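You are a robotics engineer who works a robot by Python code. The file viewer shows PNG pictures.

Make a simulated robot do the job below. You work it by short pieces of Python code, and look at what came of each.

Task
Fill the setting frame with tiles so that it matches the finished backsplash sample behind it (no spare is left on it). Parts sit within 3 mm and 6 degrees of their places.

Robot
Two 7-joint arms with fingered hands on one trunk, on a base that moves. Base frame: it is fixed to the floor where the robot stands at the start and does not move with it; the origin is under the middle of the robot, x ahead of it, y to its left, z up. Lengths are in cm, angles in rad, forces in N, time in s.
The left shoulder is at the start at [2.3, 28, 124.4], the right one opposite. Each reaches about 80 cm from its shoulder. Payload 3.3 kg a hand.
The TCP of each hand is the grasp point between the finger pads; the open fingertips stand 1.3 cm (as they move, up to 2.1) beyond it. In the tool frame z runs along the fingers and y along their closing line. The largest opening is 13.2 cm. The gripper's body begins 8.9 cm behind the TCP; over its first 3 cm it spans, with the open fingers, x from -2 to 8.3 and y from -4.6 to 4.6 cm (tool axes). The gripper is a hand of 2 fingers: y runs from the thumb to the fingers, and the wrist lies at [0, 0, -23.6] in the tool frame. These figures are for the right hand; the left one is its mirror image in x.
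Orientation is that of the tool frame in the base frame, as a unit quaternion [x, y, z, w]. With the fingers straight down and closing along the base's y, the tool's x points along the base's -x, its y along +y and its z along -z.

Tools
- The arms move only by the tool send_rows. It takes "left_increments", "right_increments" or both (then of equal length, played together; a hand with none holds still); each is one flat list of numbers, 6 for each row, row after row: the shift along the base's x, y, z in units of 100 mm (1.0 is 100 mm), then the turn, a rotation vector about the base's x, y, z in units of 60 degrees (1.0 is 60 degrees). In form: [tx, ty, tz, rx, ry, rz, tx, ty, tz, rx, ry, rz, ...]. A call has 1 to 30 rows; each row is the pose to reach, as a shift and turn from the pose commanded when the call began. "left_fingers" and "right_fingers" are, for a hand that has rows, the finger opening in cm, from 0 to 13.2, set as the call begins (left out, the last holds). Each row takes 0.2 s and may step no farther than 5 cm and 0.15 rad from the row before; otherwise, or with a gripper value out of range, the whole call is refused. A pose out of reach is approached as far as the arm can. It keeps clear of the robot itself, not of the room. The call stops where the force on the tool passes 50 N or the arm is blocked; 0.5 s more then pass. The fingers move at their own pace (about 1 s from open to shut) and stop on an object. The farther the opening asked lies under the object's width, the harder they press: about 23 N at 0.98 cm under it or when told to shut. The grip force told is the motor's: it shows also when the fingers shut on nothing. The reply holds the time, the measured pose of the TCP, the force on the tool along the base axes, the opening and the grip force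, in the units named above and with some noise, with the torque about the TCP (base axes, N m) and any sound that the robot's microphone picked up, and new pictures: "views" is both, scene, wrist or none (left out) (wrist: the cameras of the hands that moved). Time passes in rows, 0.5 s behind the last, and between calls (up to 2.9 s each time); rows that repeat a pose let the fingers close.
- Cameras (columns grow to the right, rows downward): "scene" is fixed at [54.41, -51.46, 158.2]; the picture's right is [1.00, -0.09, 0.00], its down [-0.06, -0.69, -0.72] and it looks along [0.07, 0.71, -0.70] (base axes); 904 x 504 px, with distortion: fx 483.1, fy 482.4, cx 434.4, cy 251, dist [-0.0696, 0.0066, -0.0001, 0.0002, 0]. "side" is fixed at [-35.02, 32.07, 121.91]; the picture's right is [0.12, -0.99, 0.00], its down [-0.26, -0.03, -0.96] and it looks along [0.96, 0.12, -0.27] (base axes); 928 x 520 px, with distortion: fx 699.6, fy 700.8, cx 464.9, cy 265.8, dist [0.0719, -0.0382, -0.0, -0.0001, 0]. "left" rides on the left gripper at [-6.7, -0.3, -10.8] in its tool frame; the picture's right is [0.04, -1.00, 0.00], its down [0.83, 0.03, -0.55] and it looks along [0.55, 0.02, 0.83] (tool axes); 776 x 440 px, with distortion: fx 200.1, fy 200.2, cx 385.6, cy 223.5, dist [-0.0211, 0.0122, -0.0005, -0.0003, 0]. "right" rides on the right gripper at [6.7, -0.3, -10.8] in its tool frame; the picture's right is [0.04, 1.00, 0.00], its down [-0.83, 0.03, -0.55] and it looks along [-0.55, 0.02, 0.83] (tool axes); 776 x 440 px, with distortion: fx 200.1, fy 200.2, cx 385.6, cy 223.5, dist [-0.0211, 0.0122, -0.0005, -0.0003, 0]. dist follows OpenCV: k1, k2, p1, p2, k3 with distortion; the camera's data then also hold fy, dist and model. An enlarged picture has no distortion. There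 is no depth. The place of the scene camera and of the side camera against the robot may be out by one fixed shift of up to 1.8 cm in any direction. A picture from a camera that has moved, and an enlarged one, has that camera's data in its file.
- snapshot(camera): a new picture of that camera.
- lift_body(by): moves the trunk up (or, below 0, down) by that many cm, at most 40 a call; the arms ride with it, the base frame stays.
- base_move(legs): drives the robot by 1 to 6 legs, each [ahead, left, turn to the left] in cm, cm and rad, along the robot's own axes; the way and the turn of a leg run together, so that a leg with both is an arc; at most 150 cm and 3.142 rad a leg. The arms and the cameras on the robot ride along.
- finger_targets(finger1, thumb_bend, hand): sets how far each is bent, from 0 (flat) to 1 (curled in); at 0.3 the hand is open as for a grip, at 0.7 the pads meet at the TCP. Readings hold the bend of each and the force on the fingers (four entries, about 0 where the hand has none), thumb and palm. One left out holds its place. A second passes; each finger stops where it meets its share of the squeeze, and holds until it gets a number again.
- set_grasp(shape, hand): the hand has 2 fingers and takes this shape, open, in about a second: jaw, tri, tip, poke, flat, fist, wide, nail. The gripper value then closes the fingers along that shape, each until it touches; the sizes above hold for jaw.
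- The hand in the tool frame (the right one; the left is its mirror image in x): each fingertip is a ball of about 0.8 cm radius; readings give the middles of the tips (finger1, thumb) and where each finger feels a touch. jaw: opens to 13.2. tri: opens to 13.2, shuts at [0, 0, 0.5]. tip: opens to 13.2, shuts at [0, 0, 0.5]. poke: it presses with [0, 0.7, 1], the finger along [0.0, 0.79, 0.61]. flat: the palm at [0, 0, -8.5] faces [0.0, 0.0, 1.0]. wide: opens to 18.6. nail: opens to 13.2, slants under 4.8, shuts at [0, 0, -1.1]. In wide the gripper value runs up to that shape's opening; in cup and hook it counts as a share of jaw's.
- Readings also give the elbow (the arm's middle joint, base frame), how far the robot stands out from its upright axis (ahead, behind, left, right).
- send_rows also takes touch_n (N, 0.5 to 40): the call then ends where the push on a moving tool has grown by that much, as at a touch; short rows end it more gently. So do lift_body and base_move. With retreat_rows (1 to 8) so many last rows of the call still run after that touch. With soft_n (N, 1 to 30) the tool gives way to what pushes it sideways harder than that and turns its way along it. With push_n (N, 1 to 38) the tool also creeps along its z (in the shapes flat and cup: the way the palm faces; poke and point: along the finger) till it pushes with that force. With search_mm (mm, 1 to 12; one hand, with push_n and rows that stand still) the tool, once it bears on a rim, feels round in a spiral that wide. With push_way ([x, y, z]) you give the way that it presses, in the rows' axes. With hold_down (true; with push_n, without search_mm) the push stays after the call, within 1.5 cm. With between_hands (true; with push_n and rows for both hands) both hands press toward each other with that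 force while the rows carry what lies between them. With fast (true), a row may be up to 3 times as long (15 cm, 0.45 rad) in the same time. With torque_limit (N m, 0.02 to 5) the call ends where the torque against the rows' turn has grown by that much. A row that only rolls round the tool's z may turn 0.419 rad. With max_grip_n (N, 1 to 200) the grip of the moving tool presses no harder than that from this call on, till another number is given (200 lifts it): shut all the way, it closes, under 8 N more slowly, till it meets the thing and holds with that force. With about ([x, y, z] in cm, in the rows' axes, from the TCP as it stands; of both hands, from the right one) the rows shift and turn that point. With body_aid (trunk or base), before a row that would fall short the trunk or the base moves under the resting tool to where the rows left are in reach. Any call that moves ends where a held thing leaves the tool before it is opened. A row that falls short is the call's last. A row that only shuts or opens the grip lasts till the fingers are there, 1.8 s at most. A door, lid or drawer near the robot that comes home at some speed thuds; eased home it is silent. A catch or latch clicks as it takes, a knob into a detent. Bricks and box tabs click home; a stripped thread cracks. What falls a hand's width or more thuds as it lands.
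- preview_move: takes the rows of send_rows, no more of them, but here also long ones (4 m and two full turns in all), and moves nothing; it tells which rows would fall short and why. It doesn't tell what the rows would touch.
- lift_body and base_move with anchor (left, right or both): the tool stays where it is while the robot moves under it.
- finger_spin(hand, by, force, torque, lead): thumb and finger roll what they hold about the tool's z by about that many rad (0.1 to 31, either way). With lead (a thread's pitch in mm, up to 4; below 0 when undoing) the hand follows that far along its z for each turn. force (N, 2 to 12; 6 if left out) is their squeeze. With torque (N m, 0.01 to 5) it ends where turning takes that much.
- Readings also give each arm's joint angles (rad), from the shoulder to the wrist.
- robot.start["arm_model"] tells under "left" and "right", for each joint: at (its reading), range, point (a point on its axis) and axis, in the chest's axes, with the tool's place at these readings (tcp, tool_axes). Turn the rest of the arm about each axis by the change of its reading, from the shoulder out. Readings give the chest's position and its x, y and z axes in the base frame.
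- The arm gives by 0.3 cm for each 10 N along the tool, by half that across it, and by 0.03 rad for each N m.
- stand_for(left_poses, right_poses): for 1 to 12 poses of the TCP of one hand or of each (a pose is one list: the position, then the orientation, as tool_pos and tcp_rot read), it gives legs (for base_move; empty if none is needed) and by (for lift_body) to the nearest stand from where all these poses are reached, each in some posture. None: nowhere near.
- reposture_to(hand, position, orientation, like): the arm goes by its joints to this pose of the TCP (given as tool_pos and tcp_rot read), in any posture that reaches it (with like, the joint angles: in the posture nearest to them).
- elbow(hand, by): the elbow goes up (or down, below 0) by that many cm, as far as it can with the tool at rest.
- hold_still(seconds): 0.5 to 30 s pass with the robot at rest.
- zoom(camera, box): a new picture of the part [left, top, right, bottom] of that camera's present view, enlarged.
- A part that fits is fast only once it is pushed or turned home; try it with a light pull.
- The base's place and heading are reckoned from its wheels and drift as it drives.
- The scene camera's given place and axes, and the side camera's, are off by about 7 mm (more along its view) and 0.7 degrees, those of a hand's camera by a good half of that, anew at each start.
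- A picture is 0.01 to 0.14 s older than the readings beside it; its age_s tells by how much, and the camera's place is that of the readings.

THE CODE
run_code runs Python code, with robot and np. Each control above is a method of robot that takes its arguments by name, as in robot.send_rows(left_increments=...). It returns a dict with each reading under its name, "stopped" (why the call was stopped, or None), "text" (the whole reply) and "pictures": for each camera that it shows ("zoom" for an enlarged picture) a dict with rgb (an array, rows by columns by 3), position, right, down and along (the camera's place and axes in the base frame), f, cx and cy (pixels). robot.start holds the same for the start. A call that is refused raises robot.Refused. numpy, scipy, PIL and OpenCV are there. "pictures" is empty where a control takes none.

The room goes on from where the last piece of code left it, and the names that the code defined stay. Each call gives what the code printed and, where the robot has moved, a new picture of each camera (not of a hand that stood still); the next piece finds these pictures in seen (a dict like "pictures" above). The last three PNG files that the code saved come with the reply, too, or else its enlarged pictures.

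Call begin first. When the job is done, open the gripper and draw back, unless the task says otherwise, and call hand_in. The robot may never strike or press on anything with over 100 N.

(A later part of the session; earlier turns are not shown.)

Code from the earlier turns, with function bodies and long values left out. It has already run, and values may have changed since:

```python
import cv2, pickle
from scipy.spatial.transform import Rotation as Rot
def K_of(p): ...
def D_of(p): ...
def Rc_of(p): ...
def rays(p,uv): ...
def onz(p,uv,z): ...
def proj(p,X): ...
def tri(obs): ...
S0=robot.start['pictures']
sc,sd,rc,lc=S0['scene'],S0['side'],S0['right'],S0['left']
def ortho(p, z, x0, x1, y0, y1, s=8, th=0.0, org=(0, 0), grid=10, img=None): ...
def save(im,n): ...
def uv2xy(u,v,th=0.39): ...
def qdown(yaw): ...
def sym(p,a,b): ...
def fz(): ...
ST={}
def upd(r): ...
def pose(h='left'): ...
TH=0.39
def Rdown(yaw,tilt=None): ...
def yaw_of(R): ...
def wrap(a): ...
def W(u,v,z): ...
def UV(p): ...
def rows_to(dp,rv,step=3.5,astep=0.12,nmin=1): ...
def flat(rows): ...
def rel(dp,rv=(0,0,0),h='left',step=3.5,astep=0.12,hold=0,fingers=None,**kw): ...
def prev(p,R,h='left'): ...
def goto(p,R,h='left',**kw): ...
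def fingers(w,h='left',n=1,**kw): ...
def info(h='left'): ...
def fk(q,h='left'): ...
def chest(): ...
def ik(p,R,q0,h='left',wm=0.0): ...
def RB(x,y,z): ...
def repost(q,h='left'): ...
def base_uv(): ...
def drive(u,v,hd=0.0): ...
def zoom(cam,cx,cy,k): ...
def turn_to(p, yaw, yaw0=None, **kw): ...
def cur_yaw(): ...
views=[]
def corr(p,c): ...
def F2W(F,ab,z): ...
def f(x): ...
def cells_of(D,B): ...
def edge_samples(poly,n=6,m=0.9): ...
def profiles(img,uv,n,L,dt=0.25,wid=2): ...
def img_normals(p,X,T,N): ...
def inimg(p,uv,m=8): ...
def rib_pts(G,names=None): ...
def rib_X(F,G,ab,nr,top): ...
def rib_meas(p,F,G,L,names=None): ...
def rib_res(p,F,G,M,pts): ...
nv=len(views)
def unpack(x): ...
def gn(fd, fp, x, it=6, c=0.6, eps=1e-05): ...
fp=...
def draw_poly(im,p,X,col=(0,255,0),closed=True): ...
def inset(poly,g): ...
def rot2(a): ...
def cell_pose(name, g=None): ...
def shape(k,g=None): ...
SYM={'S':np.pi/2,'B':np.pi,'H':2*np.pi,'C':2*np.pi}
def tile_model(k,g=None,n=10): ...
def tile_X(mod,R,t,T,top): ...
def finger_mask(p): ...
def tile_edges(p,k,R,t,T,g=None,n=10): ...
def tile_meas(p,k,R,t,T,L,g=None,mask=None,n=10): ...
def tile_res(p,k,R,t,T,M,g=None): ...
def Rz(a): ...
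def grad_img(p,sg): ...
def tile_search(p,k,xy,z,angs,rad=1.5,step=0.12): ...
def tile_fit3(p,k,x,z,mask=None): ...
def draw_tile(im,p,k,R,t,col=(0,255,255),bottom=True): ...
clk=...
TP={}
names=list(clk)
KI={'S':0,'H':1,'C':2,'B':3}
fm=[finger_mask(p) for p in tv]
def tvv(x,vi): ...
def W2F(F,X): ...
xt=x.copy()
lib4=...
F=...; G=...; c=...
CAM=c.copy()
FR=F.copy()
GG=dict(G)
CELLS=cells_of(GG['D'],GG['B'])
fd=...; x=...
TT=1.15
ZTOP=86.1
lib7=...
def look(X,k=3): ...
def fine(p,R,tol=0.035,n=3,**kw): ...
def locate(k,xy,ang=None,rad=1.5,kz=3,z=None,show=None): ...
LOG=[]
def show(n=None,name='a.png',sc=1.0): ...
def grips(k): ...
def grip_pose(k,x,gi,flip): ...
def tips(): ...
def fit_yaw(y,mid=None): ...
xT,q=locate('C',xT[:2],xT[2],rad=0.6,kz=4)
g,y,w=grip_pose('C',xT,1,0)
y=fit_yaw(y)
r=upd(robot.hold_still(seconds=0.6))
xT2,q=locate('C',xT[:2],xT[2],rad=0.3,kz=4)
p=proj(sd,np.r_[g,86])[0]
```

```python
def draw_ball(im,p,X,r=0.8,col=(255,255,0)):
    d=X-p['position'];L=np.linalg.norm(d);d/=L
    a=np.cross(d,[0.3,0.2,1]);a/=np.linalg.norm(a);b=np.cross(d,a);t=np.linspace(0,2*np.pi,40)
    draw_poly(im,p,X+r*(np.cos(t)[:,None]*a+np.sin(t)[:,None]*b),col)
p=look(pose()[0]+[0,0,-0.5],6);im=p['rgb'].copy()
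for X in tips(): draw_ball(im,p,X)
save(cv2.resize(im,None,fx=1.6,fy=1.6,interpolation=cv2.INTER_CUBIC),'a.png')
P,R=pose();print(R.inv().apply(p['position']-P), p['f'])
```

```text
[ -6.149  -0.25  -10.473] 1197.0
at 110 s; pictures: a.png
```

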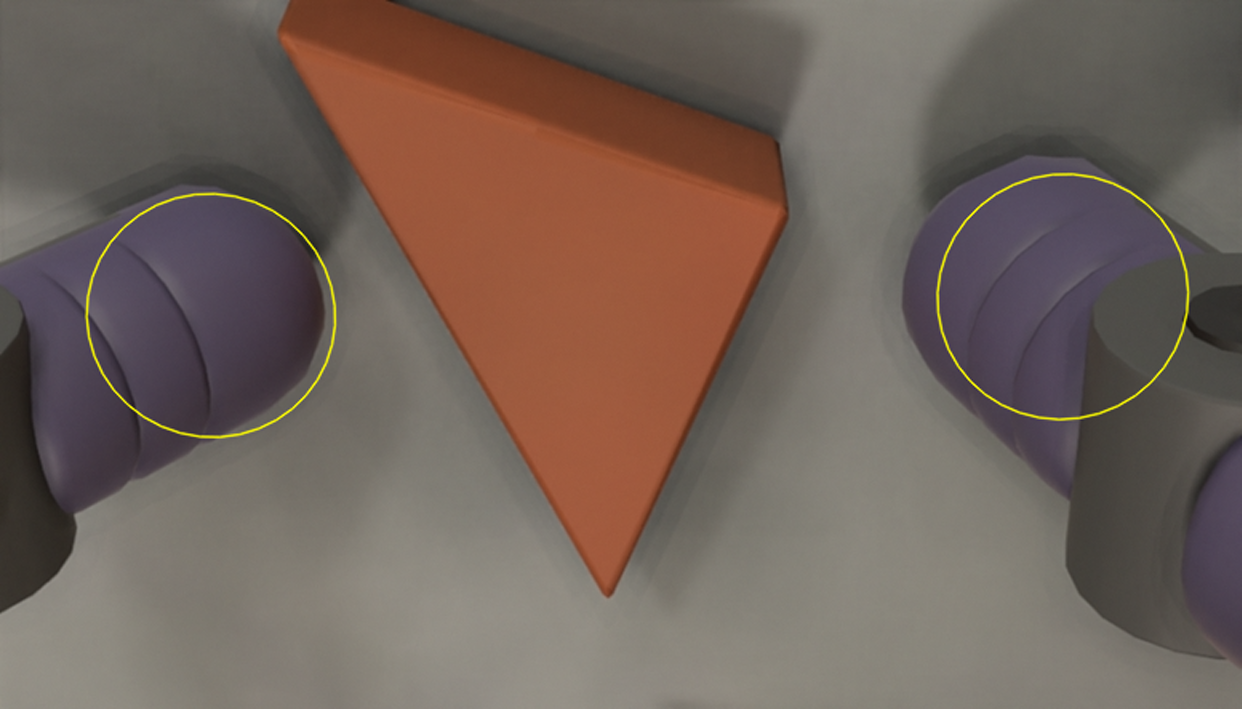

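```python
lib8=r'''
def hand_fit(k,R0,t0,kz=4,coarse=True,p=None):
    # pose of the held tile: start (R0,t0) in the base frame
    if p is None: p=look(t0,kz)
    m=finger_mask(p);sc=p['f']/np.linalg.norm(t0-p['position'])
    def un(x): return Rot.from_rotvec(x[3:]).as_matrix()@R0,t0+x[:3]
    x=np.zeros(6)
    if coarse:
        a0=np.arctan2(R0[1,0],R0[0,0]);xs,s=tile_search(p,k,t0[:2],t0[2],a0+np.arange(-0.12,0.13,0.03),rad=0.4,step=0.05)
        x[:2]=xs[:2]-t0[:2];x[5]=xs[2]-a0
    for L in(0.25*sc,0.15*sc,0.08*sc,0.05*sc):
        R,t=un(x);M=tile_meas(p,k,R,t,TT,max(L,2.5),mask=m,n=14)
        x,r,s=gn(lambda x:tile_res(p,k,*un(x),TT,M),lambda x:x/np.array([.5,.5,.15,.1,.1,.3]),x,it=5,c=max(0.6,L/5))
    R,t=un(x)
    im=p['rgb'].copy();draw_tile(im,p,k,R,t);LOG.append(im)
    P,Rt=pose();Rm=Rt.as_matrix()
    q=(float(np.mean(np.abs(r)<0.04*sc)*len(r)/M['N']),float(np.median(np.abs(r))/sc))
    print('held',k,'t(tool)',Rm.T@(t-P),'tilt(tool) deg',np.degrees(Rm.T@np.cross([0,0,1],R[:,2])).round(1),'dyaw %.3f'%x[5],'q %.2f %.3f'%q)
    return Rm.T@R,Rm.T@(t-P),q
def held_world(H):
    P,Rt=pose();Rm=Rt.as_matrix();return Rm@H[0],P+Rm@H[1]
def grip_info(): print('w',ST['left_gripper_width'],'gf',ST['left_finger_force'],ST['left_finger forces'],'tips',ST['left_fingertips'],'touch',ST.get('left_touch'),'F',ST['left_force'])
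'''
open('lib8.py','w').write(lib8); exec(lib8)
g,y,w=grip_pose('C',xT2,1,0);y=fit_yaw(y)
BOFF=np.array([0,-0.08,0])
fine(np.r_[g,86.62]+Rdown(y).apply(BOFF),Rdown(y));info()
xT2,q=locate('C',xT2[:2],xT2[2],rad=0.3,kz=4)
r=fingers(0,n=3,max_grip_n=6);print(r['stopped']);grip_info()
H=hand_fit('C',Rz(xT2[2]),np.r_[xT2[:2],ZTOP])
r=rel([0,0,3.0],step=0.6,hold=1);grip_info()
H=hand_fit('C',*held_world(H))
p=proj(sd,pose()[0]-[0,0,1.5])[0];LOG.append(zoom('side',p[0],p[1],6)['rgb'])
show()
```

```text
left uvz [56.907 34.257 86.38 ] yaw 1.536 zaxis [ 0.004  0.002 -1.   ] q [1.765, 1.131, -2.18, 1.538, -1.122, 0.086, -1.203] w 3.95 F [0.4, -1.0, 2.1] gf 0.0
locate C [56.629 34.615] ang 0.362 q 1.00 0.007
None
w 1.94 gf 2.8 [2.8, 0.0, 0.1, 0.1, 2.8, 0.0] tips [[-0.05, 1.74, 0.46], [-0.02, -1.58, 0.44]] touch [[-0.25, 1.13, 0.58], [-0.31, -0.81, 0.38]] F [0.5, -0.2, -0.1]
held C t(tool) [-0.303  0.384  0.228] tilt(tool) deg [ 1.2  2.3 -0. ] dyaw 0.025 q 0.86 0.002
w 1.97 gf 2.9 [2.5, 0.0, 0.1, 0.0, 2.4, 0.0] tips [[-0.05, 1.74, 0.46], [-0.02, -1.58, 0.44]] touch [[-0.21, 1.23, 0.5], [-0.29, -0.92, 0.39]] F [0.6, -0.8, 1.1]
held C t(tool) [-0.306  0.298  0.168] tilt(tool) deg [-0.   2.1 -0. ] dyaw -0.009 q 0.86 0.003
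at 115 s; pictures: scene, left, side, a.png
```

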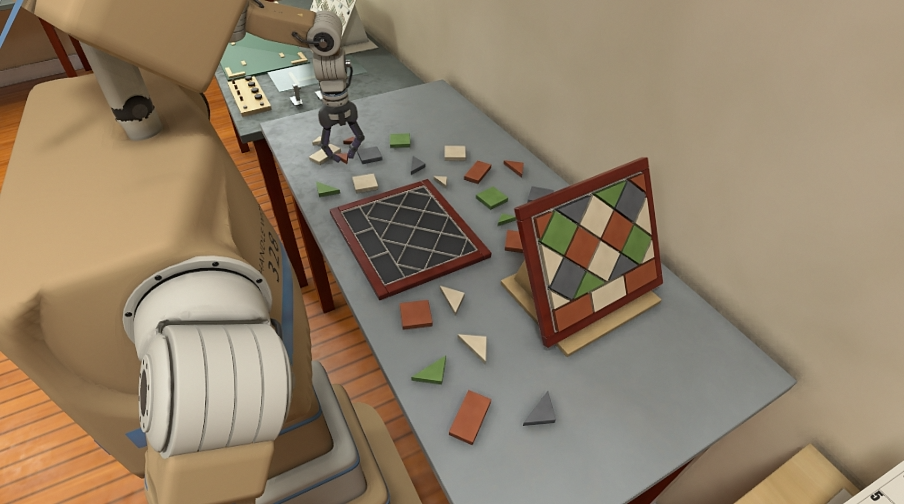

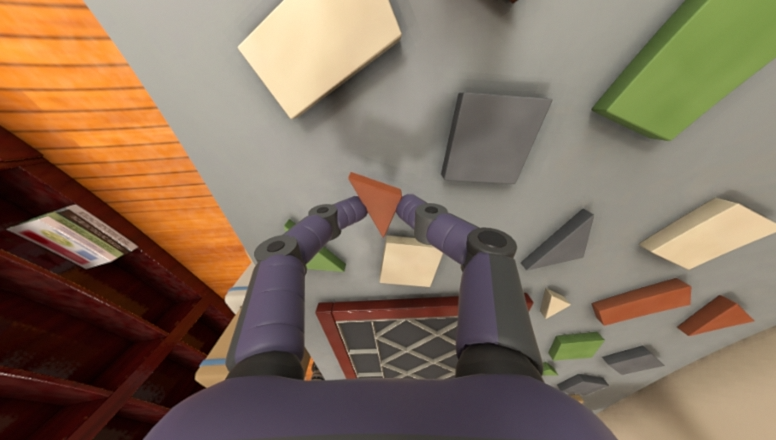

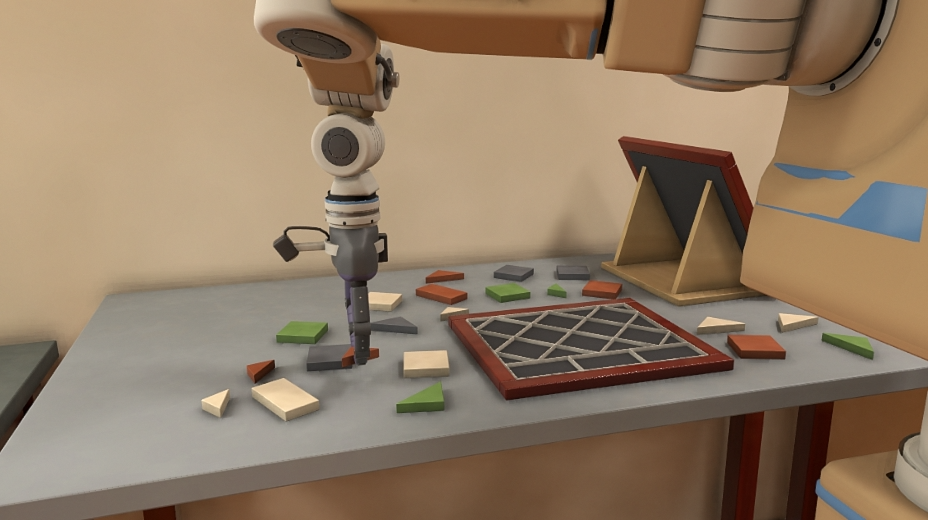

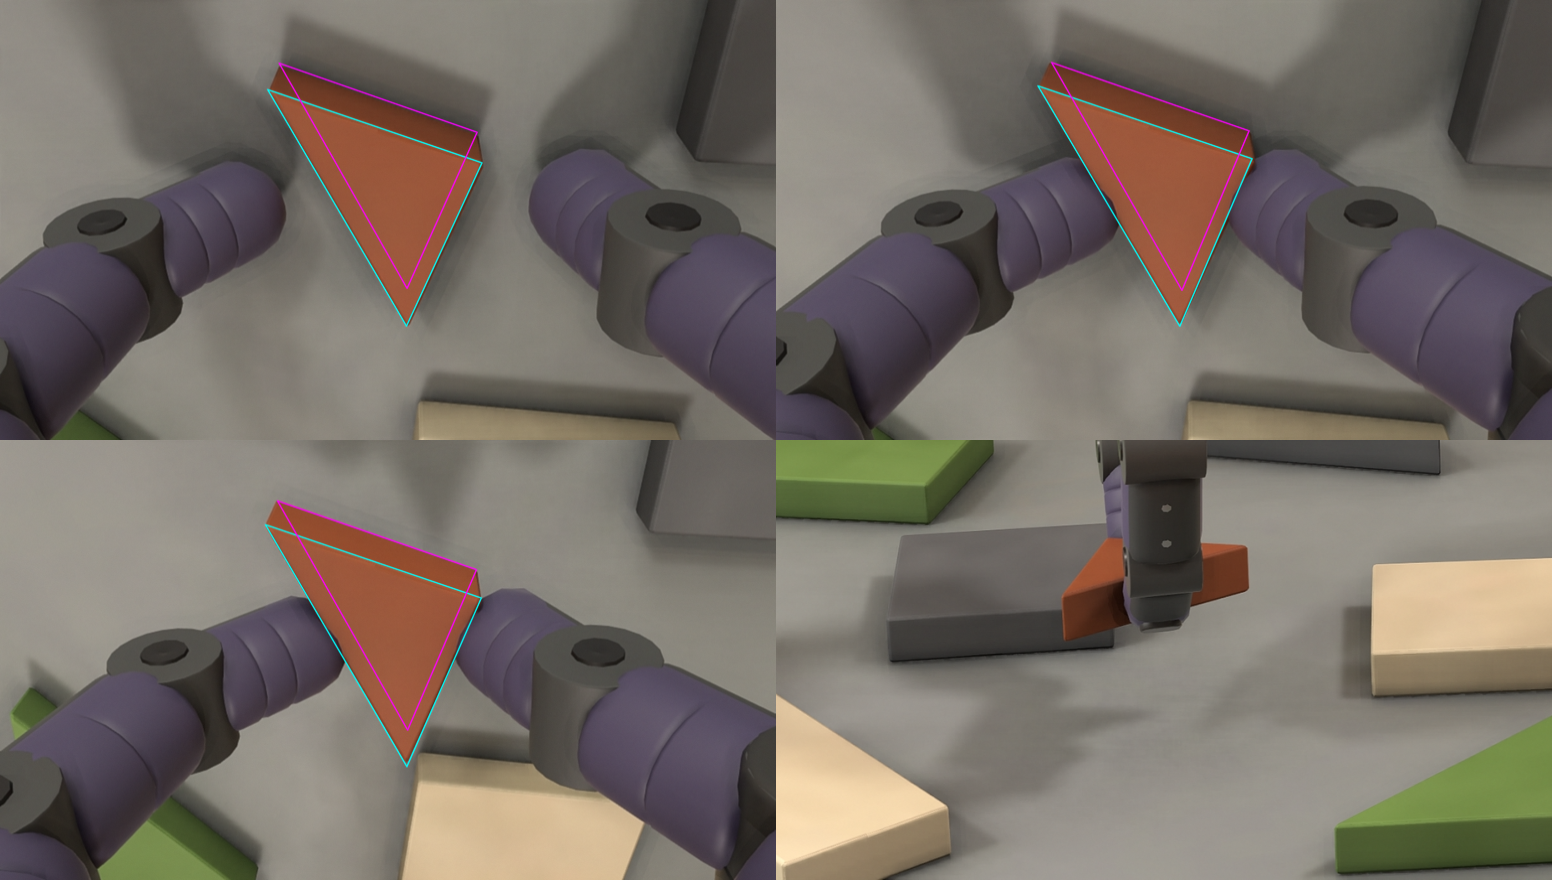

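```python
lib9=r'''
PLACED={}   # cell -> pose in frame axes (a,b,angle)
HT=0.70     # tile top over rib top
def hull_mask(m,p,X,d=0):
    c=(X-p['position'])@Rc_of(p)
    if c[:,2].min()<1: return
    uv=np.clip(proj(p,X),-3000,3000).astype(np.int32);h=cv2.convexHull(uv)
    cv2.fillConvexPoly(m,h,1)
    if d: cv2.polylines(m,[h],True,1,2*d)
SPH=np.array([[np.cos(a)*np.cos(b),np.sin(a)*np.cos(b),np.sin(b)] for a in np.arange(0,6.28,0.5) for b in(-1.2,-.6,0,.6,1.2)])
def hand_mask(p):
    m=np.zeros(p['rgb'].shape[:2],np.uint8);P,R=pose()
    for t in np.array(ST['left_fingertips']):
        s=np.sign(t[1]);ch=[(t,1.05),(t+[0,s*1.2,-1.9],1.6),(t+[0,s*2.6,-5.3],1.9)]
        for (a,ra),(b,rb) in zip(ch[:-1],ch[1:]): hull_mask(m,p,P+R.apply(np.r_[a+SPH*ra,b+SPH*rb]))
    return m
def prism(k,R,t):
    P=shape(k);return np.r_[np.c_[P,np.zeros(len(P))],np.c_[P,np.full(len(P),-TT)]]@R.T+t
def placed_world(F,n,x=None):
    x=PLACED[n] if x is None else x
    return Rz(F[2]+x[2]),F2W(F,x[:2],F[3]+HT)[0]
def sub(M,keep):
    o=dict(M)
    for a in('i','m','n'): o[a]=M[a][keep]
    return o
def top_meas(p,k,R,t,L,mask):
    M=tile_meas(p,k,R,t,0.0,L,mask=mask,n=7);M['top']=np.ones(len(M['i']),bool);return M
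def frame_fit(p,F0,held=None,Ls=(0.3,0.15,0.08),skip=(),zs=0.15,log=True):
    F=np.array(F0,float);hm=hand_mask(p)|finger_mask(p)
    if held is not None: hull_mask(hm,p,prism(*held),4)
    for n in skip:
        c,a,_=cell_pose(n);hull_mask(hm,p,prism(n[0],*placed_world(F,n,np.r_[c,a])),6)
    names=[n for n in CELLS if n not in PLACED and n not in skip];sc=p['f']/max(12,p['position'][2]-F[3]+2)
    for L in Ls:
        L=max(2.5,L*sc);m=hm.copy()
        for n in PLACED:
            R,t=placed_world(F,n);X=prism(n[0],R,t);X[:,2]=np.maximum(X[:,2],F[3]-0.3);hull_mask(m,p,X,int(L/2)+1)
        M=None
        if names:
            M=rib_meas(p,F,GG,L,names);M=sub(M,m[M['m'][:,1].astype(int),M['m'][:,0].astype(int)]==0);pts=rib_pts(GG,names)
        MT={}
        for n in PLACED:
            R,t=placed_world(F,n)
            if ((t-p['position'])@Rc_of(p))[2]<6 or np.linalg.norm(t-p['position'])>30: continue
            q=top_meas(p,n[0],R,t,L,hm)
            if len(q['i'])>2: MT[n]=q
        def fd(F):
            o=[rib_res(p,F,GG,M,pts)] if M is not None else []
            return np.concatenate(o+[0.7*tile_res(p,n[0],*placed_world(F,n),0.0,q) for n,q in MT.items()])
        F,r,s=gn(fd,lambda F:(F-F0)/np.array([1,1,.05,zs]),F,it=4,c=max(0.5,L/5))
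    if log:
        im=p['rgb'].copy()
        for n in names: draw_poly(im,p,F2W(F,CELLS[n],F[3]),(0,255,0))
        for n in PLACED:
            R,t=placed_world(F,n)
            if ((t-p['position'])@Rc_of(p))[2]>6: draw_tile(im,p,n[0],R,t,(255,255,0),False)
        if held is not None: draw_tile(im,p,*held)
        LOG.append(im)
    return F,(len(r),float(np.mean(np.abs(r)<1.0)),float(np.median(np.abs(r))))
def target_tool(F,cell,H,ztop,sym=0,level=True):
    c,a,_=cell_pose(cell);Rt=Rz(F[2]+a+sym);t=F2W(F,c,ztop)[0]
    R=Rot.from_matrix(Rt@H[0].T)
    if not level: R=Rdown(yaw_of(R))
    return t-R.apply(H[1]),R
def tile_in_frame(F,cell,R,t):
    c,a,_=cell_pose(cell);S=SYM[cell[0]]
    da=(np.arctan2(R[1,0],R[0,0])-F[2]-a+S/2)%S-S/2
    return np.r_[W2F(F,t)-c,np.degrees(da),t[2]-TT-F[3]]
def W2F(F,X): return (np.asarray(X)[...,:2]-F[:2])@rot2(F[2])
'''
open('lib9.py','w').write(lib9); exec(lib9)
rel([0,0,4],step=1.5)
P,R=target_tool(FR,'C_f_l',H,FR[3]+TT+2.0,level=False)
turn_to(P+[0,0,3],fit_yaw(yaw_of(R)),step=2.5);goto(P,R,step=1.5,hold=1);info()
F=FR.copy()
for d in [(0,0,0),(.1,0,0),(.1,0,0),(.1,0,0),(-.1,0,0),(-.1,0,0),(-.1,0,0),(0,.1,0),(0,.1,0),(0,-.1,0),(0,-.1,0),(0,0,-.1),(0,0,-.1),(0,0,.1),(0,0,.1)]:
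    rel(d,hold=1);p=look(pose()[0]-[0,0,3],2)
    F,q=frame_fit(p,F,('C',*held_world(H)),log=d==(0,0,0),zs=1)
    print(d,'read-target',pose()[0]-P,'seen-target',F2W(FR,W2F(F,pose()[0]),0)[0,:2]-P[:2],'%.3f'%(pose()[0][2]-F[3]+FR[3]-P[2]),'%.4f'%(F[2]-FR[2]),q[0],round(q[1],2))
H=hand_fit('C',*held_world(H),coarse=False)
show()
```

```text
left uvz [69.929 16.038 89.54 ] yaw 1.968 zaxis [-0.008  0.001 -1.   ] q [1.688, 0.452, -2.066, 1.103, -1.208, 0.283, -0.497] w 1.97 F [-0.1, 0.0, -0.7] gf 2.8
(0, 0, 0) read-target [-0.057  0.039  0.062] seen-target [-0.101  0.204] -0.009 -0.0001 135 1.0
(0.1, 0, 0) read-target [-0.117  0.039  0.102] seen-target [-0.255  0.056] 0.030 0.0018 131 1.0
(0.1, 0, 0) read-target [-0.107 -0.011  0.152] seen-target [-0.091  0.234] 0.116 -0.0002 132 1.0
(0.1, 0, 0) read-target [ 0.373 -0.031  0.082] seen-target [0.341 0.07 ] 0.094 -0.0001 130 1.0
(-0.1, 0, 0) read-target [0.093 0.089 0.062] seen-target [0.069 0.214] 0.007 -0.0014 130 1.0
(-0.1, 0, 0) read-target [-0.017  0.059  0.092] seen-target [-0.047  0.218] -0.040 -0.0002 134 1.0
(-0.1, 0, 0) read-target [-0.017  0.049  0.082] seen-target [-0.051  0.199] -0.049 -0.0001 134 1.0
(0, 0.1, 0) read-target [-0.047  0.139  0.112] seen-target [-0.103  0.248] 0.050 -0.0010 133 1.0
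(0, 0.1, 0) read-target [-0.147  0.229  0.132] seen-target [-0.248  0.323] 0.014 -0.0003 132 1.0
(0, -0.1, 0) read-target [-0.117  0.159  0.082] seen-target [-0.082  0.295] 0.120 0.0021 133 1.0
(0, -0.1, 0) read-target [-0.107  0.119  0.032] seen-target [-0.08   0.261] 0.070 0.0019 135 1.0
(0, 0, -0.1) read-target [-0.037 -0.011  0.022] seen-target [0.025 0.129] 0.007 -0.0009 134 1.0
(0, 0, -0.1) read-target [-0.097  0.069 -0.178] seen-target [-0.117  0.203] -0.210 -0.0012 128 1.0
(0, 0, 0.1) read-target [-0.087  0.019 -0.128] seen-target [-0.111  0.142] -0.166 -0.0002 131 1.0
(0, 0, 0.1) read-target [-0.067  0.079  0.112] seen-target [-0.149  0.194] 0.057 -0.0001 135 1.0
held C t(tool) [-0.273  0.316  0.337] tilt(tool) deg [1. 2. 0.] dyaw 0.007 q 0.88 0.001
at 129 s; pictures: scene, left, side, a.png
```

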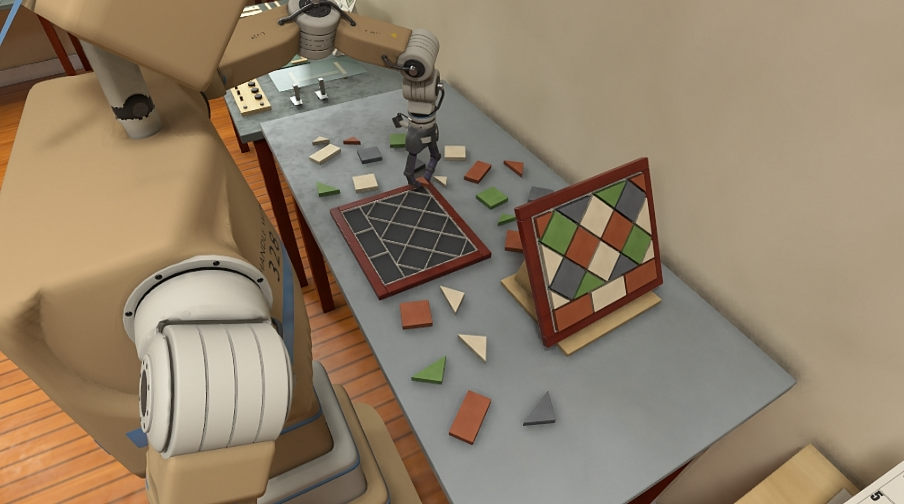

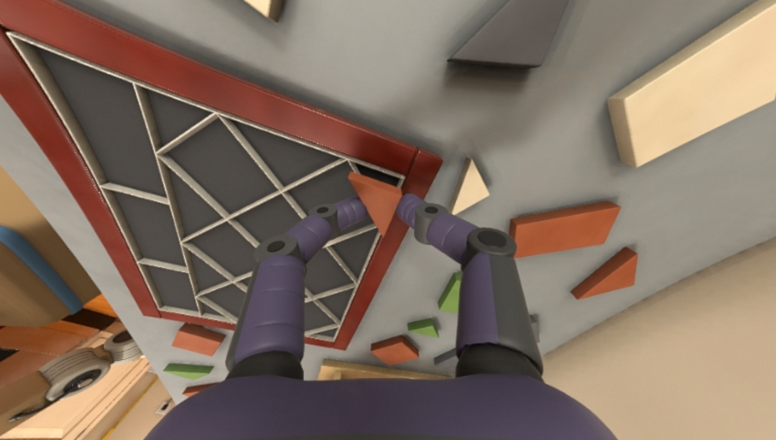

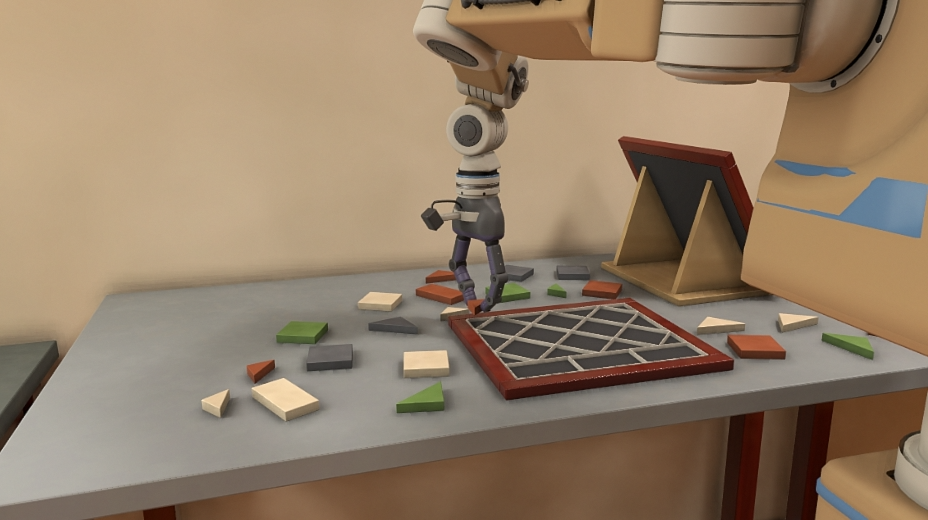

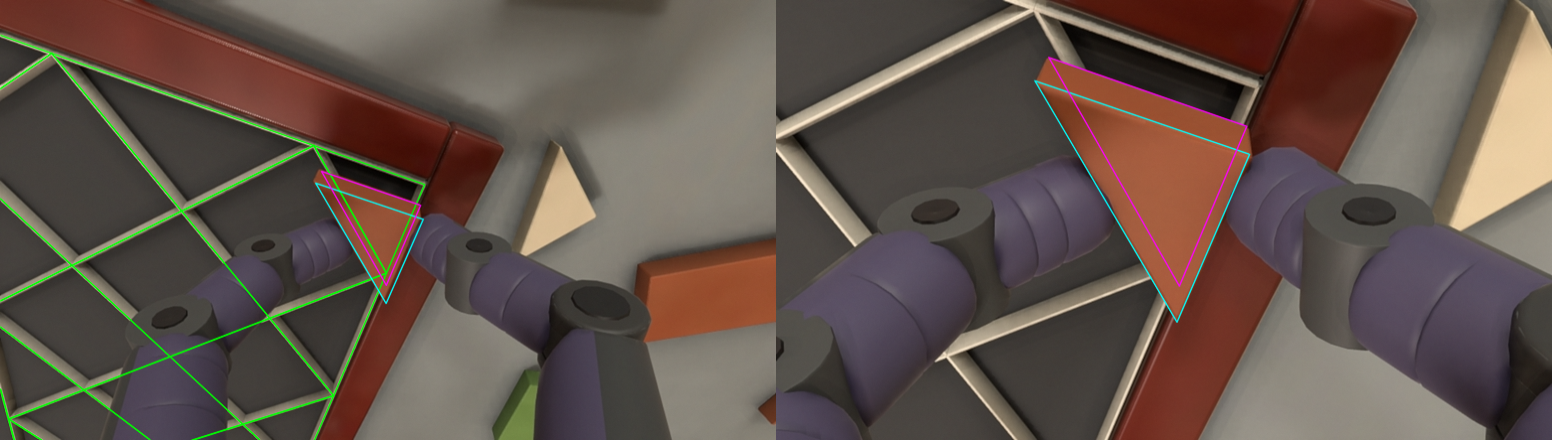

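```python
def seen_pos():
    p=look(pose()[0]-[0,0,3],2)
    F,q=frame_fit(p,FR,('C',*held_world(H)),log=False,zs=1)
    c=p['position']
    return np.r_[F2W(FR,W2F(F,c),0)[0,:2],c[2]-F[3]+FR[3]],c
ref=None
for d in [(0,0,0),(.1,0,0),(.1,0,0),(-.2,0,0),(0,0,-.2)]:
    r=rel(d,hold=1)
    for i in range(4):
        if i: r=upd(robot.hold_still(seconds=0.5))
        s_,c_=seen_pos()
        if ref is None: ref=(pose()[0],s_,c_)
        print(d,r['time'],'read',pose()[0]-ref[0],'cam',c_-ref[2],'seen',s_-ref[1],ST['left_joint angles'],ST['chest position'])
LOG.clear()
```

```text
(0, 0, 0) 129.8 read [0. 0. 0.] cam [0. 0. 0.] seen [0. 0. 0.] [1.688, 0.452, -2.065, 1.1, -1.21, 0.283, -0.499] [26.64, -6.48, 124.73]
(0, 0, 0) 130.3 read [ 0.    0.   -0.01] cam [-0.   -0.01  0.  ] seen [ 0.001 -0.003 -0.   ] [1.688, 0.45, -2.065, 1.1, -1.21, 0.283, -0.499] [26.64, -6.48, 124.73]
(0, 0, 0) 130.8 read [ 0.    0.   -0.01] cam [-0.   -0.01 -0.01] seen [ 0.001 -0.003 -0.   ] [1.688, 0.452, -2.065, 1.1, -1.21, 0.283, -0.499] [26.64, -6.48, 124.73]
(0, 0, 0) 131.3 read [ 0.    0.   -0.01] cam [-0.   -0.01 -0.01] seen [ 0.002 -0.003 -0.   ] [1.688, 0.452, -2.065, 1.1, -1.21, 0.283, -0.499] [26.64, -6.48, 124.73]
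(0.1, 0, 0) 131.8 read [ 0.    0.   -0.01] cam [-0.   -0.01 -0.01] seen [ 0.001 -0.003 -0.001] [1.688, 0.452, -2.065, 1.1, -1.21, 0.283, -0.499] [26.64, -6.48, 124.73]
(0.1, 0, 0) 132.3 read [ 0.    0.   -0.01] cam [-0.   -0.01  0.  ] seen [ 0.001 -0.002 -0.001] [1.688, 0.452, -2.065, 1.1, -1.21, 0.283, -0.499] [26.64, -6.48, 124.73]
(0.1, 0, 0) 132.8 read [ 0.    0.   -0.01] cam [-0.   -0.01  0.  ] seen [ 0.    -0.003 -0.001] [1.688, 0.452, -2.065, 1.1, -1.21, 0.283, -0.499] [26.64, -6.48, 124.73]
(0.1, 0, 0) 133.3 read [ 0.    0.   -0.01] cam [-0.   -0.01  0.  ] seen [ 0.    -0.003 -0.002] [1.688, 0.452, -2.065, 1.1, -1.21, 0.283, -0.499] [26.64, -6.48, 124.73]
(0.1, 0, 0) 133.9 read [0.09 0.08 0.05] cam [ 0.11 -0.05 -0.18] seen [ 0.179 -0.029 -0.034] [1.686, 0.443, -2.066, 1.087, -1.21, 0.288, -0.503] [26.64, -6.48, 124.73]
(0.1, 0, 0) 134.4 read [0.09 0.07 0.04] cam [ 0.11 -0.06 -0.19] seen [ 0.179 -0.037 -0.039] [1.686, 0.443, -2.066, 1.087, -1.21, 0.288, -0.503] [26.64, -6.48, 124.73]
(0.1, 0, 0) 134.9 read [0.09 0.08 0.05] cam [ 0.11 -0.06 -0.18] seen [ 0.178 -0.033 -0.037] [1.686, 0.443, -2.066, 1.087, -1.21, 0.288, -0.503] [26.64, -6.48, 124.73]
(0.1, 0, 0) 135.4 read [0.09 0.08 0.05] cam [ 0.1  -0.06 -0.18] seen [ 0.177 -0.033 -0.037] [1.686, 0.443, -2.066, 1.087, -1.21, 0.288, -0.503] [26.64, -6.48, 124.73]
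(-0.2, 0, 0) 136.2 read [ 0.08 -0.04 -0.12] cam [ 0.06 -0.04 -0.17] seen [-0.005 -0.014 -0.006] [1.688, 0.452, -2.063, 1.101, -1.21, 0.281, -0.497] [26.64, -6.48, 124.73]
(-0.2, 0, 0) 136.7 read [ 0.07 -0.05 -0.13] cam [ 0.05 -0.05 -0.18] seen [ 0.006 -0.023 -0.013] [1.688, 0.452, -2.063, 1.101, -1.21, 0.281, -0.497] [26.64, -6.48, 124.73]
(-0.2, 0, 0) 137.2 read [ 0.07 -0.04 -0.13] cam [ 0.05 -0.05 -0.18] seen [ 0.006 -0.021 -0.011] [1.688, 0.452, -2.063, 1.101, -1.21, 0.281, -0.497] [26.64, -6.48, 124.73]
(-0.2, 0, 0) 137.7 read [ 0.07 -0.04 -0.13] cam [ 0.05 -0.05 -0.18] seen [ 0.007 -0.02  -0.011] [1.688, 0.452, -2.063, 1.101, -1.21, 0.281, -0.497] [26.64, -6.48, 124.73]
(0, 0, -0.2) 138.1 read [ 0.1  -0.12 -0.28] cam [-0.08   0.069 -0.26 ] seen [ 0.01   0.05  -0.212] [1.684, 0.45, -2.065, 1.096, -1.208, 0.283, -0.501] [26.64, -6.48, 124.73]
(0, 0, -0.2) 138.6 read [ 0.1  -0.12 -0.27] cam [-0.08  0.06 -0.25] seen [ 0.008  0.043 -0.209] [1.684, 0.45, -2.065, 1.096, -1.208, 0.283, -0.501] [26.64, -6.48, 124.73]
(0, 0, -0.2) 139.1 read [ 0.1  -0.11 -0.27] cam [-0.08  0.06 -0.25] seen [ 0.006  0.049 -0.207] [1.684, 0.45, -2.065, 1.096, -1.208, 0.283, -0.501] [26.64, -6.48, 124.73]
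(0, 0, -0.2) 139.6 read [ 0.1  -0.11 -0.27] cam [-0.08  0.06 -0.25] seen [ 0.005  0.048 -0.208] [1.684, 0.45, -2.065, 1.096, -1.208, 0.283, -0.501] [26.64, -6.48, 124.73]
at 140 s; pictures: scene, side, 237_zoom.png, 239_zoom.png, 241_zoom.png
```

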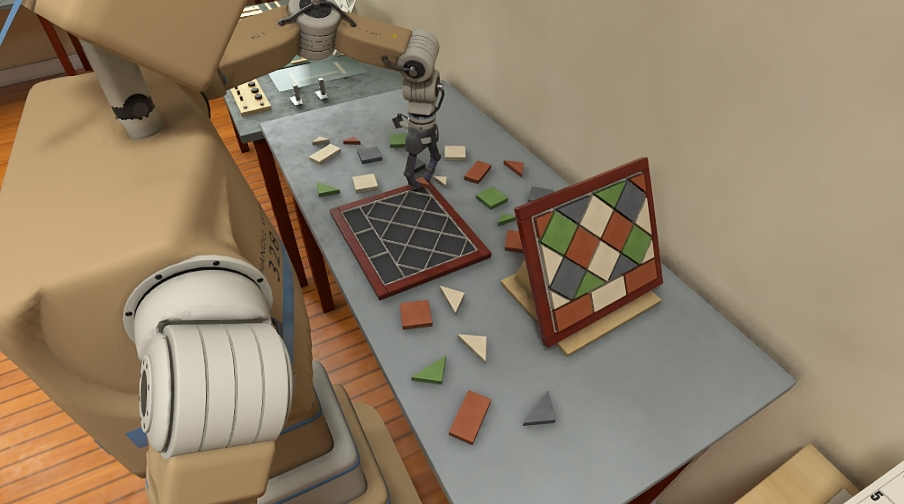

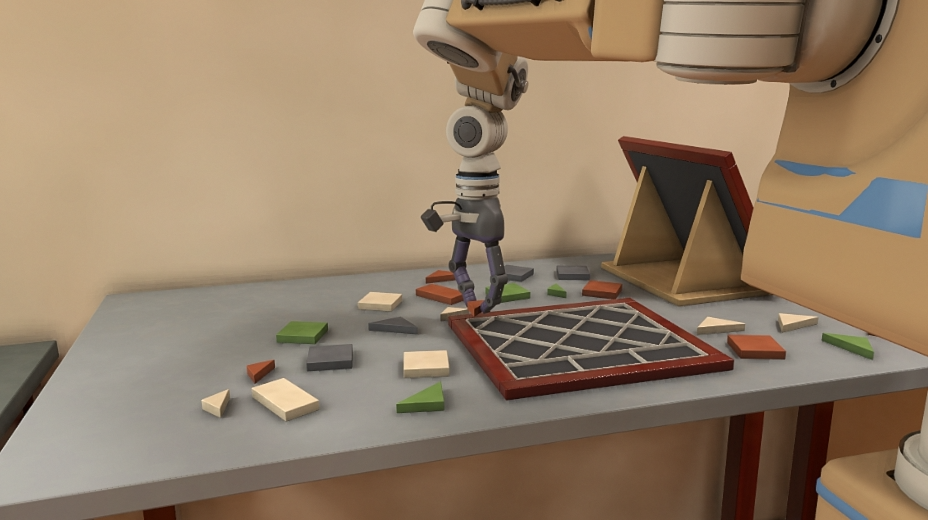

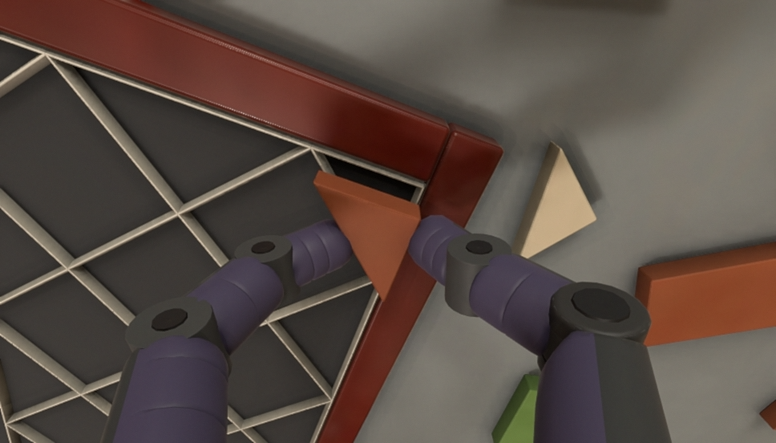

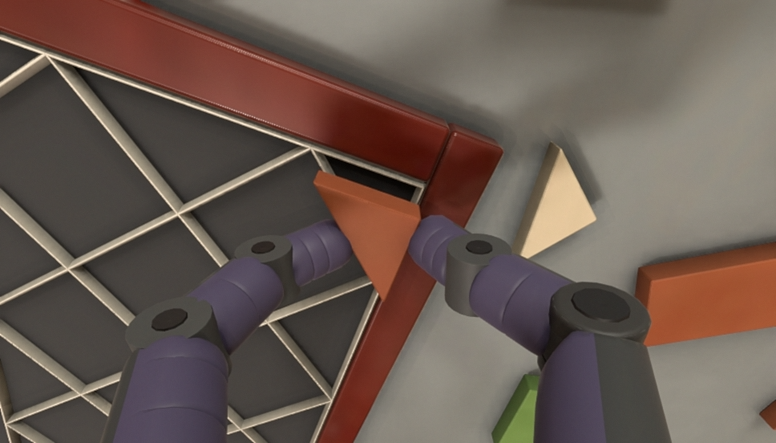

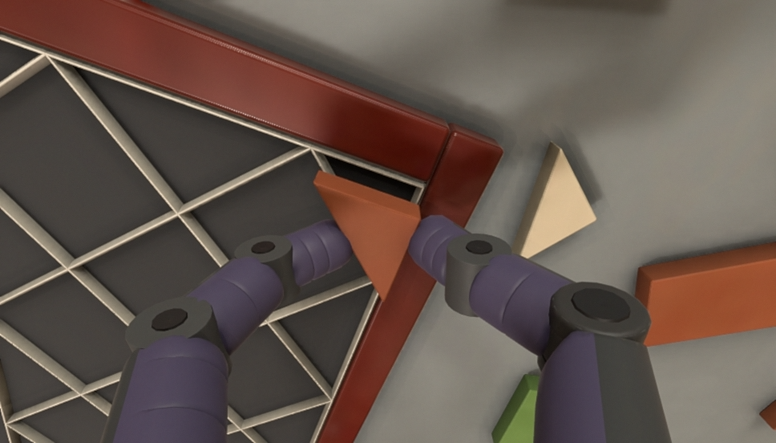

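```python
ms=[]
for i in range(10):
    rel([0,0,0.4 if i%2==0 else -0.4])
    p=corr(robot.snapshot(camera='left')['pictures']['left'],CAM);P,R=pose()
    ms.append(np.r_[R.inv().apply(p['position']-P),Rot.from_matrix(R.as_matrix().T@Rc_of(p)).as_rotvec()])
ms=np.array(ms);MOUNT=ms.mean(0);print(MOUNT,ms.std(0))
lib10=r'''
def pose_c(p):
    Rm=Rc_of(p)@Rot.from_rotvec(MOUNT[3:]).as_matrix().T
    return p['position']-Rm@MOUNT[:3],Rot.from_matrix(Rm)
def sync(p):
    P,R=pose_c(p);ST['left_tool_pos']=list(P);ST['left_tcp_rot']=list(R.as_quat())
_look=look
def look(X,k=3):
    p=_look(X,k);sync(p);return p
def nudge(dp,rv=(0,0,0),up=0.25,step=0.6,**kw):
    # small exact move: go by way of a point a bit higher, so the arm solves anew
    dp=np.array(dp,float);rv=np.array(rv,float)
    if np.linalg.norm(dp)>0.5: return rel(dp,rv,step=step,hold=1,**kw)
    rows=[np.r_[(dp+[0,0,up])/10,rv/(np.pi/3)]]+[np.r_[dp/10,rv/(np.pi/3)]]*2
    r=upd(robot.send_rows(left_increments=flat(rows),**kw))
    if r['stopped']: print('STOPPED',r['stopped'])
    return r
def measure(cell,refit=False,log=False,Ls=(0.2,0.1,0.07)):
    global FN,H
    k=cell[0];p=look(pose()[0]-[0,0,2],2)
    if refit: H=hand_fit(k,*held_world(H),coarse=False,kz=3 if k in'SB' else 4)
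    held=(k,*held_world(H))
    FN,q=frame_fit(p,FN,held,log=log,Ls=Ls,zs=0.3)
    e=tile_in_frame(FN,cell,*held[1:])
    print('  err a,b,deg,clear',e,'fit',q[0],'%.2f'%q[1])
    return e
def correct(e,clear,**kw):
    d=rot2(FN[2])@(-e[:2]);rv=np.array([0,0,-np.radians(e[2])])
    P,R=pose();t=held_world(H)[1]
    d=np.r_[d,clear-e[3]]+np.cross(rv,P-t)
    return nudge(d,rv,**kw)
'''
open('lib10.py','w').write(lib10); exec(lib10)
FN=FR.copy()
e=measure('C_f_l',refit=True)
correct(e,0.5);e=measure('C_f_l')
correct(e,0.3);e=measure('C_f_l',log=True)
p=proj(sd,pose()[0]-[0,0,1.5])[0];LOG.append(zoom('side',p[0],p[1],6)['rgb'])
p=proj(sc,pose()[0]-[0,0,1.5])[0];LOG.append(zoom('scene',p[0],p[1],6)['rgb'])
grip_info();show()
```

```text
[ -6.247  -0.36  -10.6    -0.468   0.444  -1.489] [0.084 0.093 0.09  0.001 0.001 0.001]
held C t(tool) [-0.361  0.376  0.36 ] tilt(tool) deg [1.1 2.1 0. ] dyaw -0.000 q 0.88 0.001
  err a,b,deg,clear [-0.073  0.158  0.322  1.658] fit 137 1.00
  err a,b,deg,clear [-0.027  0.007  0.322  0.467] fit 117 1.00
  err a,b,deg,clear [-0.008 -0.016 -0.195  0.378] fit 114 1.00
w 1.97 gf 3.3 [2.1, 0.0, 0.0, 0.0, 2.0, 0.0] tips [[-0.05, 1.74, 0.46], [-0.02, -1.58, 0.44]] touch [[-0.19, 1.21, 0.52], [-0.24, -0.89, 0.44]] F [-0.3, 0.6, -1.0]
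at 147 s; pictures: scene, left, side, a.png
```

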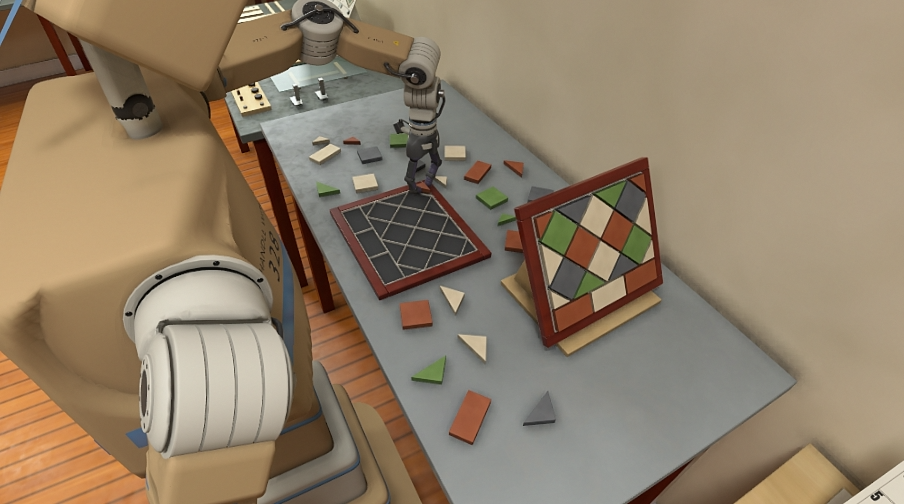

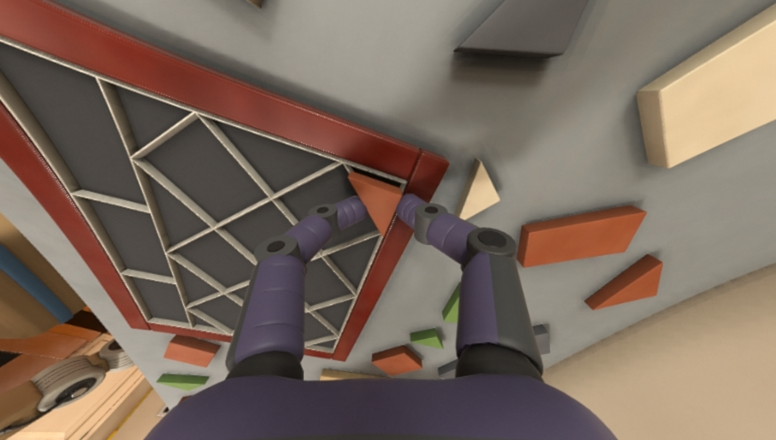

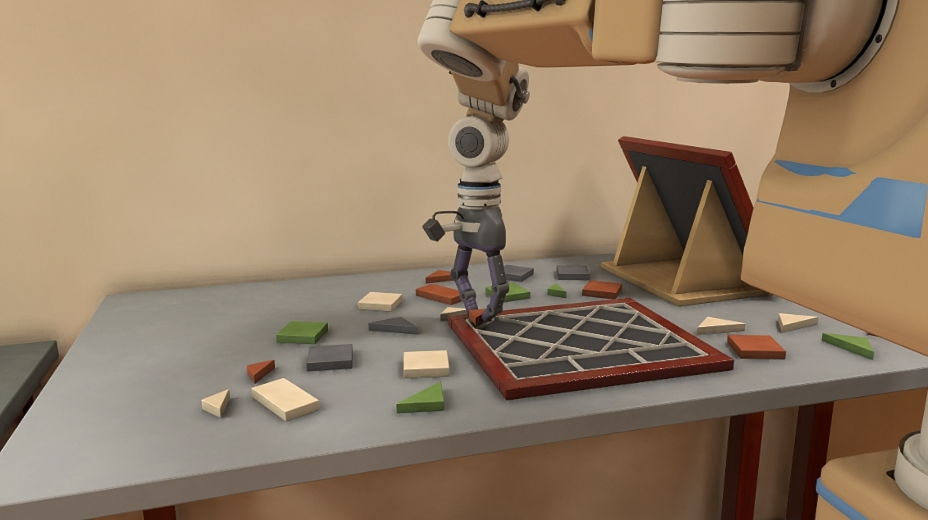

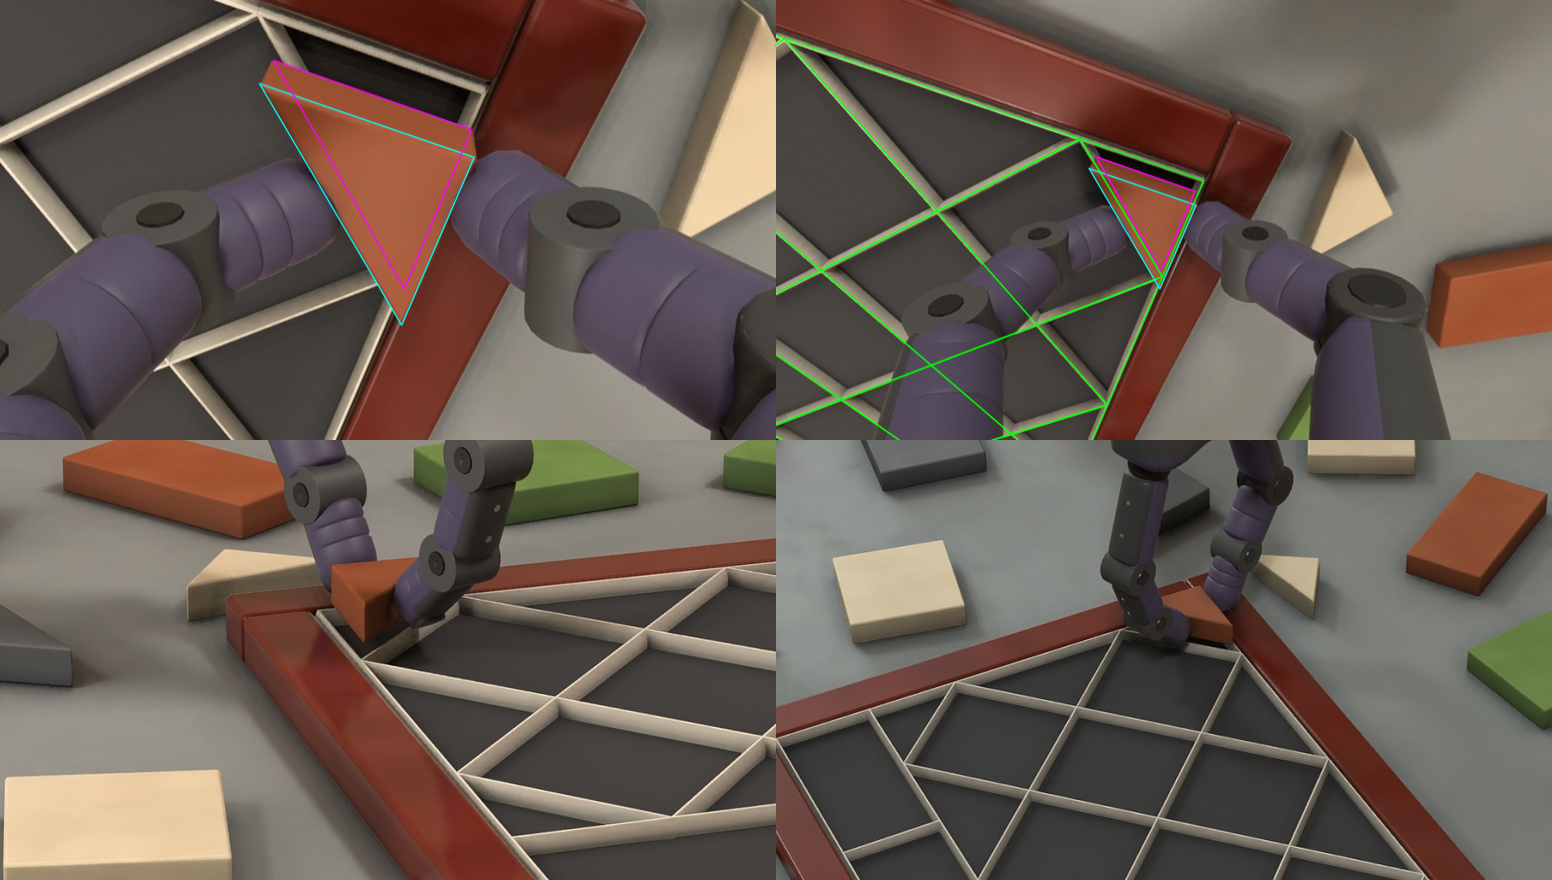

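```python
r=rel([0,0,-0.85],step=0.07,touch_n=1.5);print(r['stopped']);grip_info()
e=measure('C_f_l',refit=True)
LOG.clear()
r=fingers(ST['left_gripper_width']+0.9,n=3);print(r['text'][-200:] if 'sound' in r['text'] else '');grip_info()
LOG.append(look(pose()[0]-[0,0,1],4)['rgb'])
rel([0,0,4],step=1.0,hold=1)
lib11=r'''
def check(cell,keep=True,kz=3):
    global FN
    k=cell[0];c,a,_=cell_pose(cell);PLACED.pop(cell,None)
    X=F2W(FN,c,FN[3]+HT)[0]
    p=look(X,2);FN,q=frame_fit(p,FN,skip=(cell,),log=False,zs=0.3)
    R0,t0=placed_world(FN,cell,np.r_[c,a]);p=look(t0,kz);m=hand_mask(p)|finger_mask(p);sc=p['f']/np.linalg.norm(t0-p['position'])
    def un(x): return Rot.from_rotvec(x[3:]).as_matrix()@R0,t0+x[:3]
    x=np.zeros(6)
    for L in(0.22*sc,0.12*sc,0.07*sc,0.05*sc):
        M=tile_meas(p,k,*un(x),0.0,max(L,2.5),mask=m,n=14);M['top'][:]=True
        x,r,s=gn(lambda x:tile_res(p,k,*un(x),0.0,M),lambda x:x/np.array([.3,.3,.003,.001,.001,.1]),x,it=5,c=max(0.6,L/5))
    e=tile_in_frame(FN,cell,*un(x));q=float(np.mean(np.abs(r)<0.04*sc)*len(r)/M['N'])
    im=p['rgb'].copy();draw_tile(im,p,k,*un(x),bottom=False);LOG.append(im)
    print('check',cell,'a,b,deg',e[:3],'q %.2f med %.3f'%(q,np.median(np.abs(r))/sc))
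    if keep: PLACED[cell]=np.r_[c+e[:2],a+np.radians(e[2])]
    return e,q
def outside(cell,k=6):
    X=F2W(FR,cell_pose(cell)[0],FR[3]+0.5)
    for n,p in(('side',sd),('scene',sc0)):
        uv=proj(p,X+OUT[n])[0];LOG.append(zoom(n,uv[0],uv[1],k)['rgb'])
'''
open('lib11.py','w').write(lib11); exec(lib11)
sc0=S0['scene'];OUT={'side':np.array([0.5,1.0,0.5]),'scene':np.array([1.5,1.7,0.5])}
check('C_f_l');outside('C_f_l');show()
```

```text
stopped in row 6 (left hand): the force on the tool changed by as much as was asked; the commanded pose now lies on the row's line, as far along as the tool got
w 1.89 gf 3.4 [2.6, 0.0, 0.1, 0.1, 3.1, 0.1] tips [[-0.05, 1.74, 0.46], [0.02, -1.54, 0.45]] touch [[-0.15, 1.22, 0.57], [-0.19, -0.95, 0.62]] F [0.7, -0.2, 1.1]
held C t(tool) [-0.58   0.292 -0.247] tilt(tool) deg [1.8 3.3 0. ] dyaw 0.003 q 0.86 0.002
  err a,b,deg,clear [0.025 0.236 0.047 0.77 ] fit 111 1.00

w 2.84 gf 0.0 [0.0, 0.1, 0.0, 0.0, 0.2, 0.0] tips [[-0.02, 2.24, 0.49], [0.01, -2.12, 0.45]] touch [[-0.15, 1.22, 0.57], [-0.19, -0.95, 0.62]] F [-0.6, 0.0, -0.4]
check C_f_l a,b,deg [ 0.179  0.036 -0.352] q 0.67 med 0.005
at 151 s; pictures: scene, left, side, a.png
```

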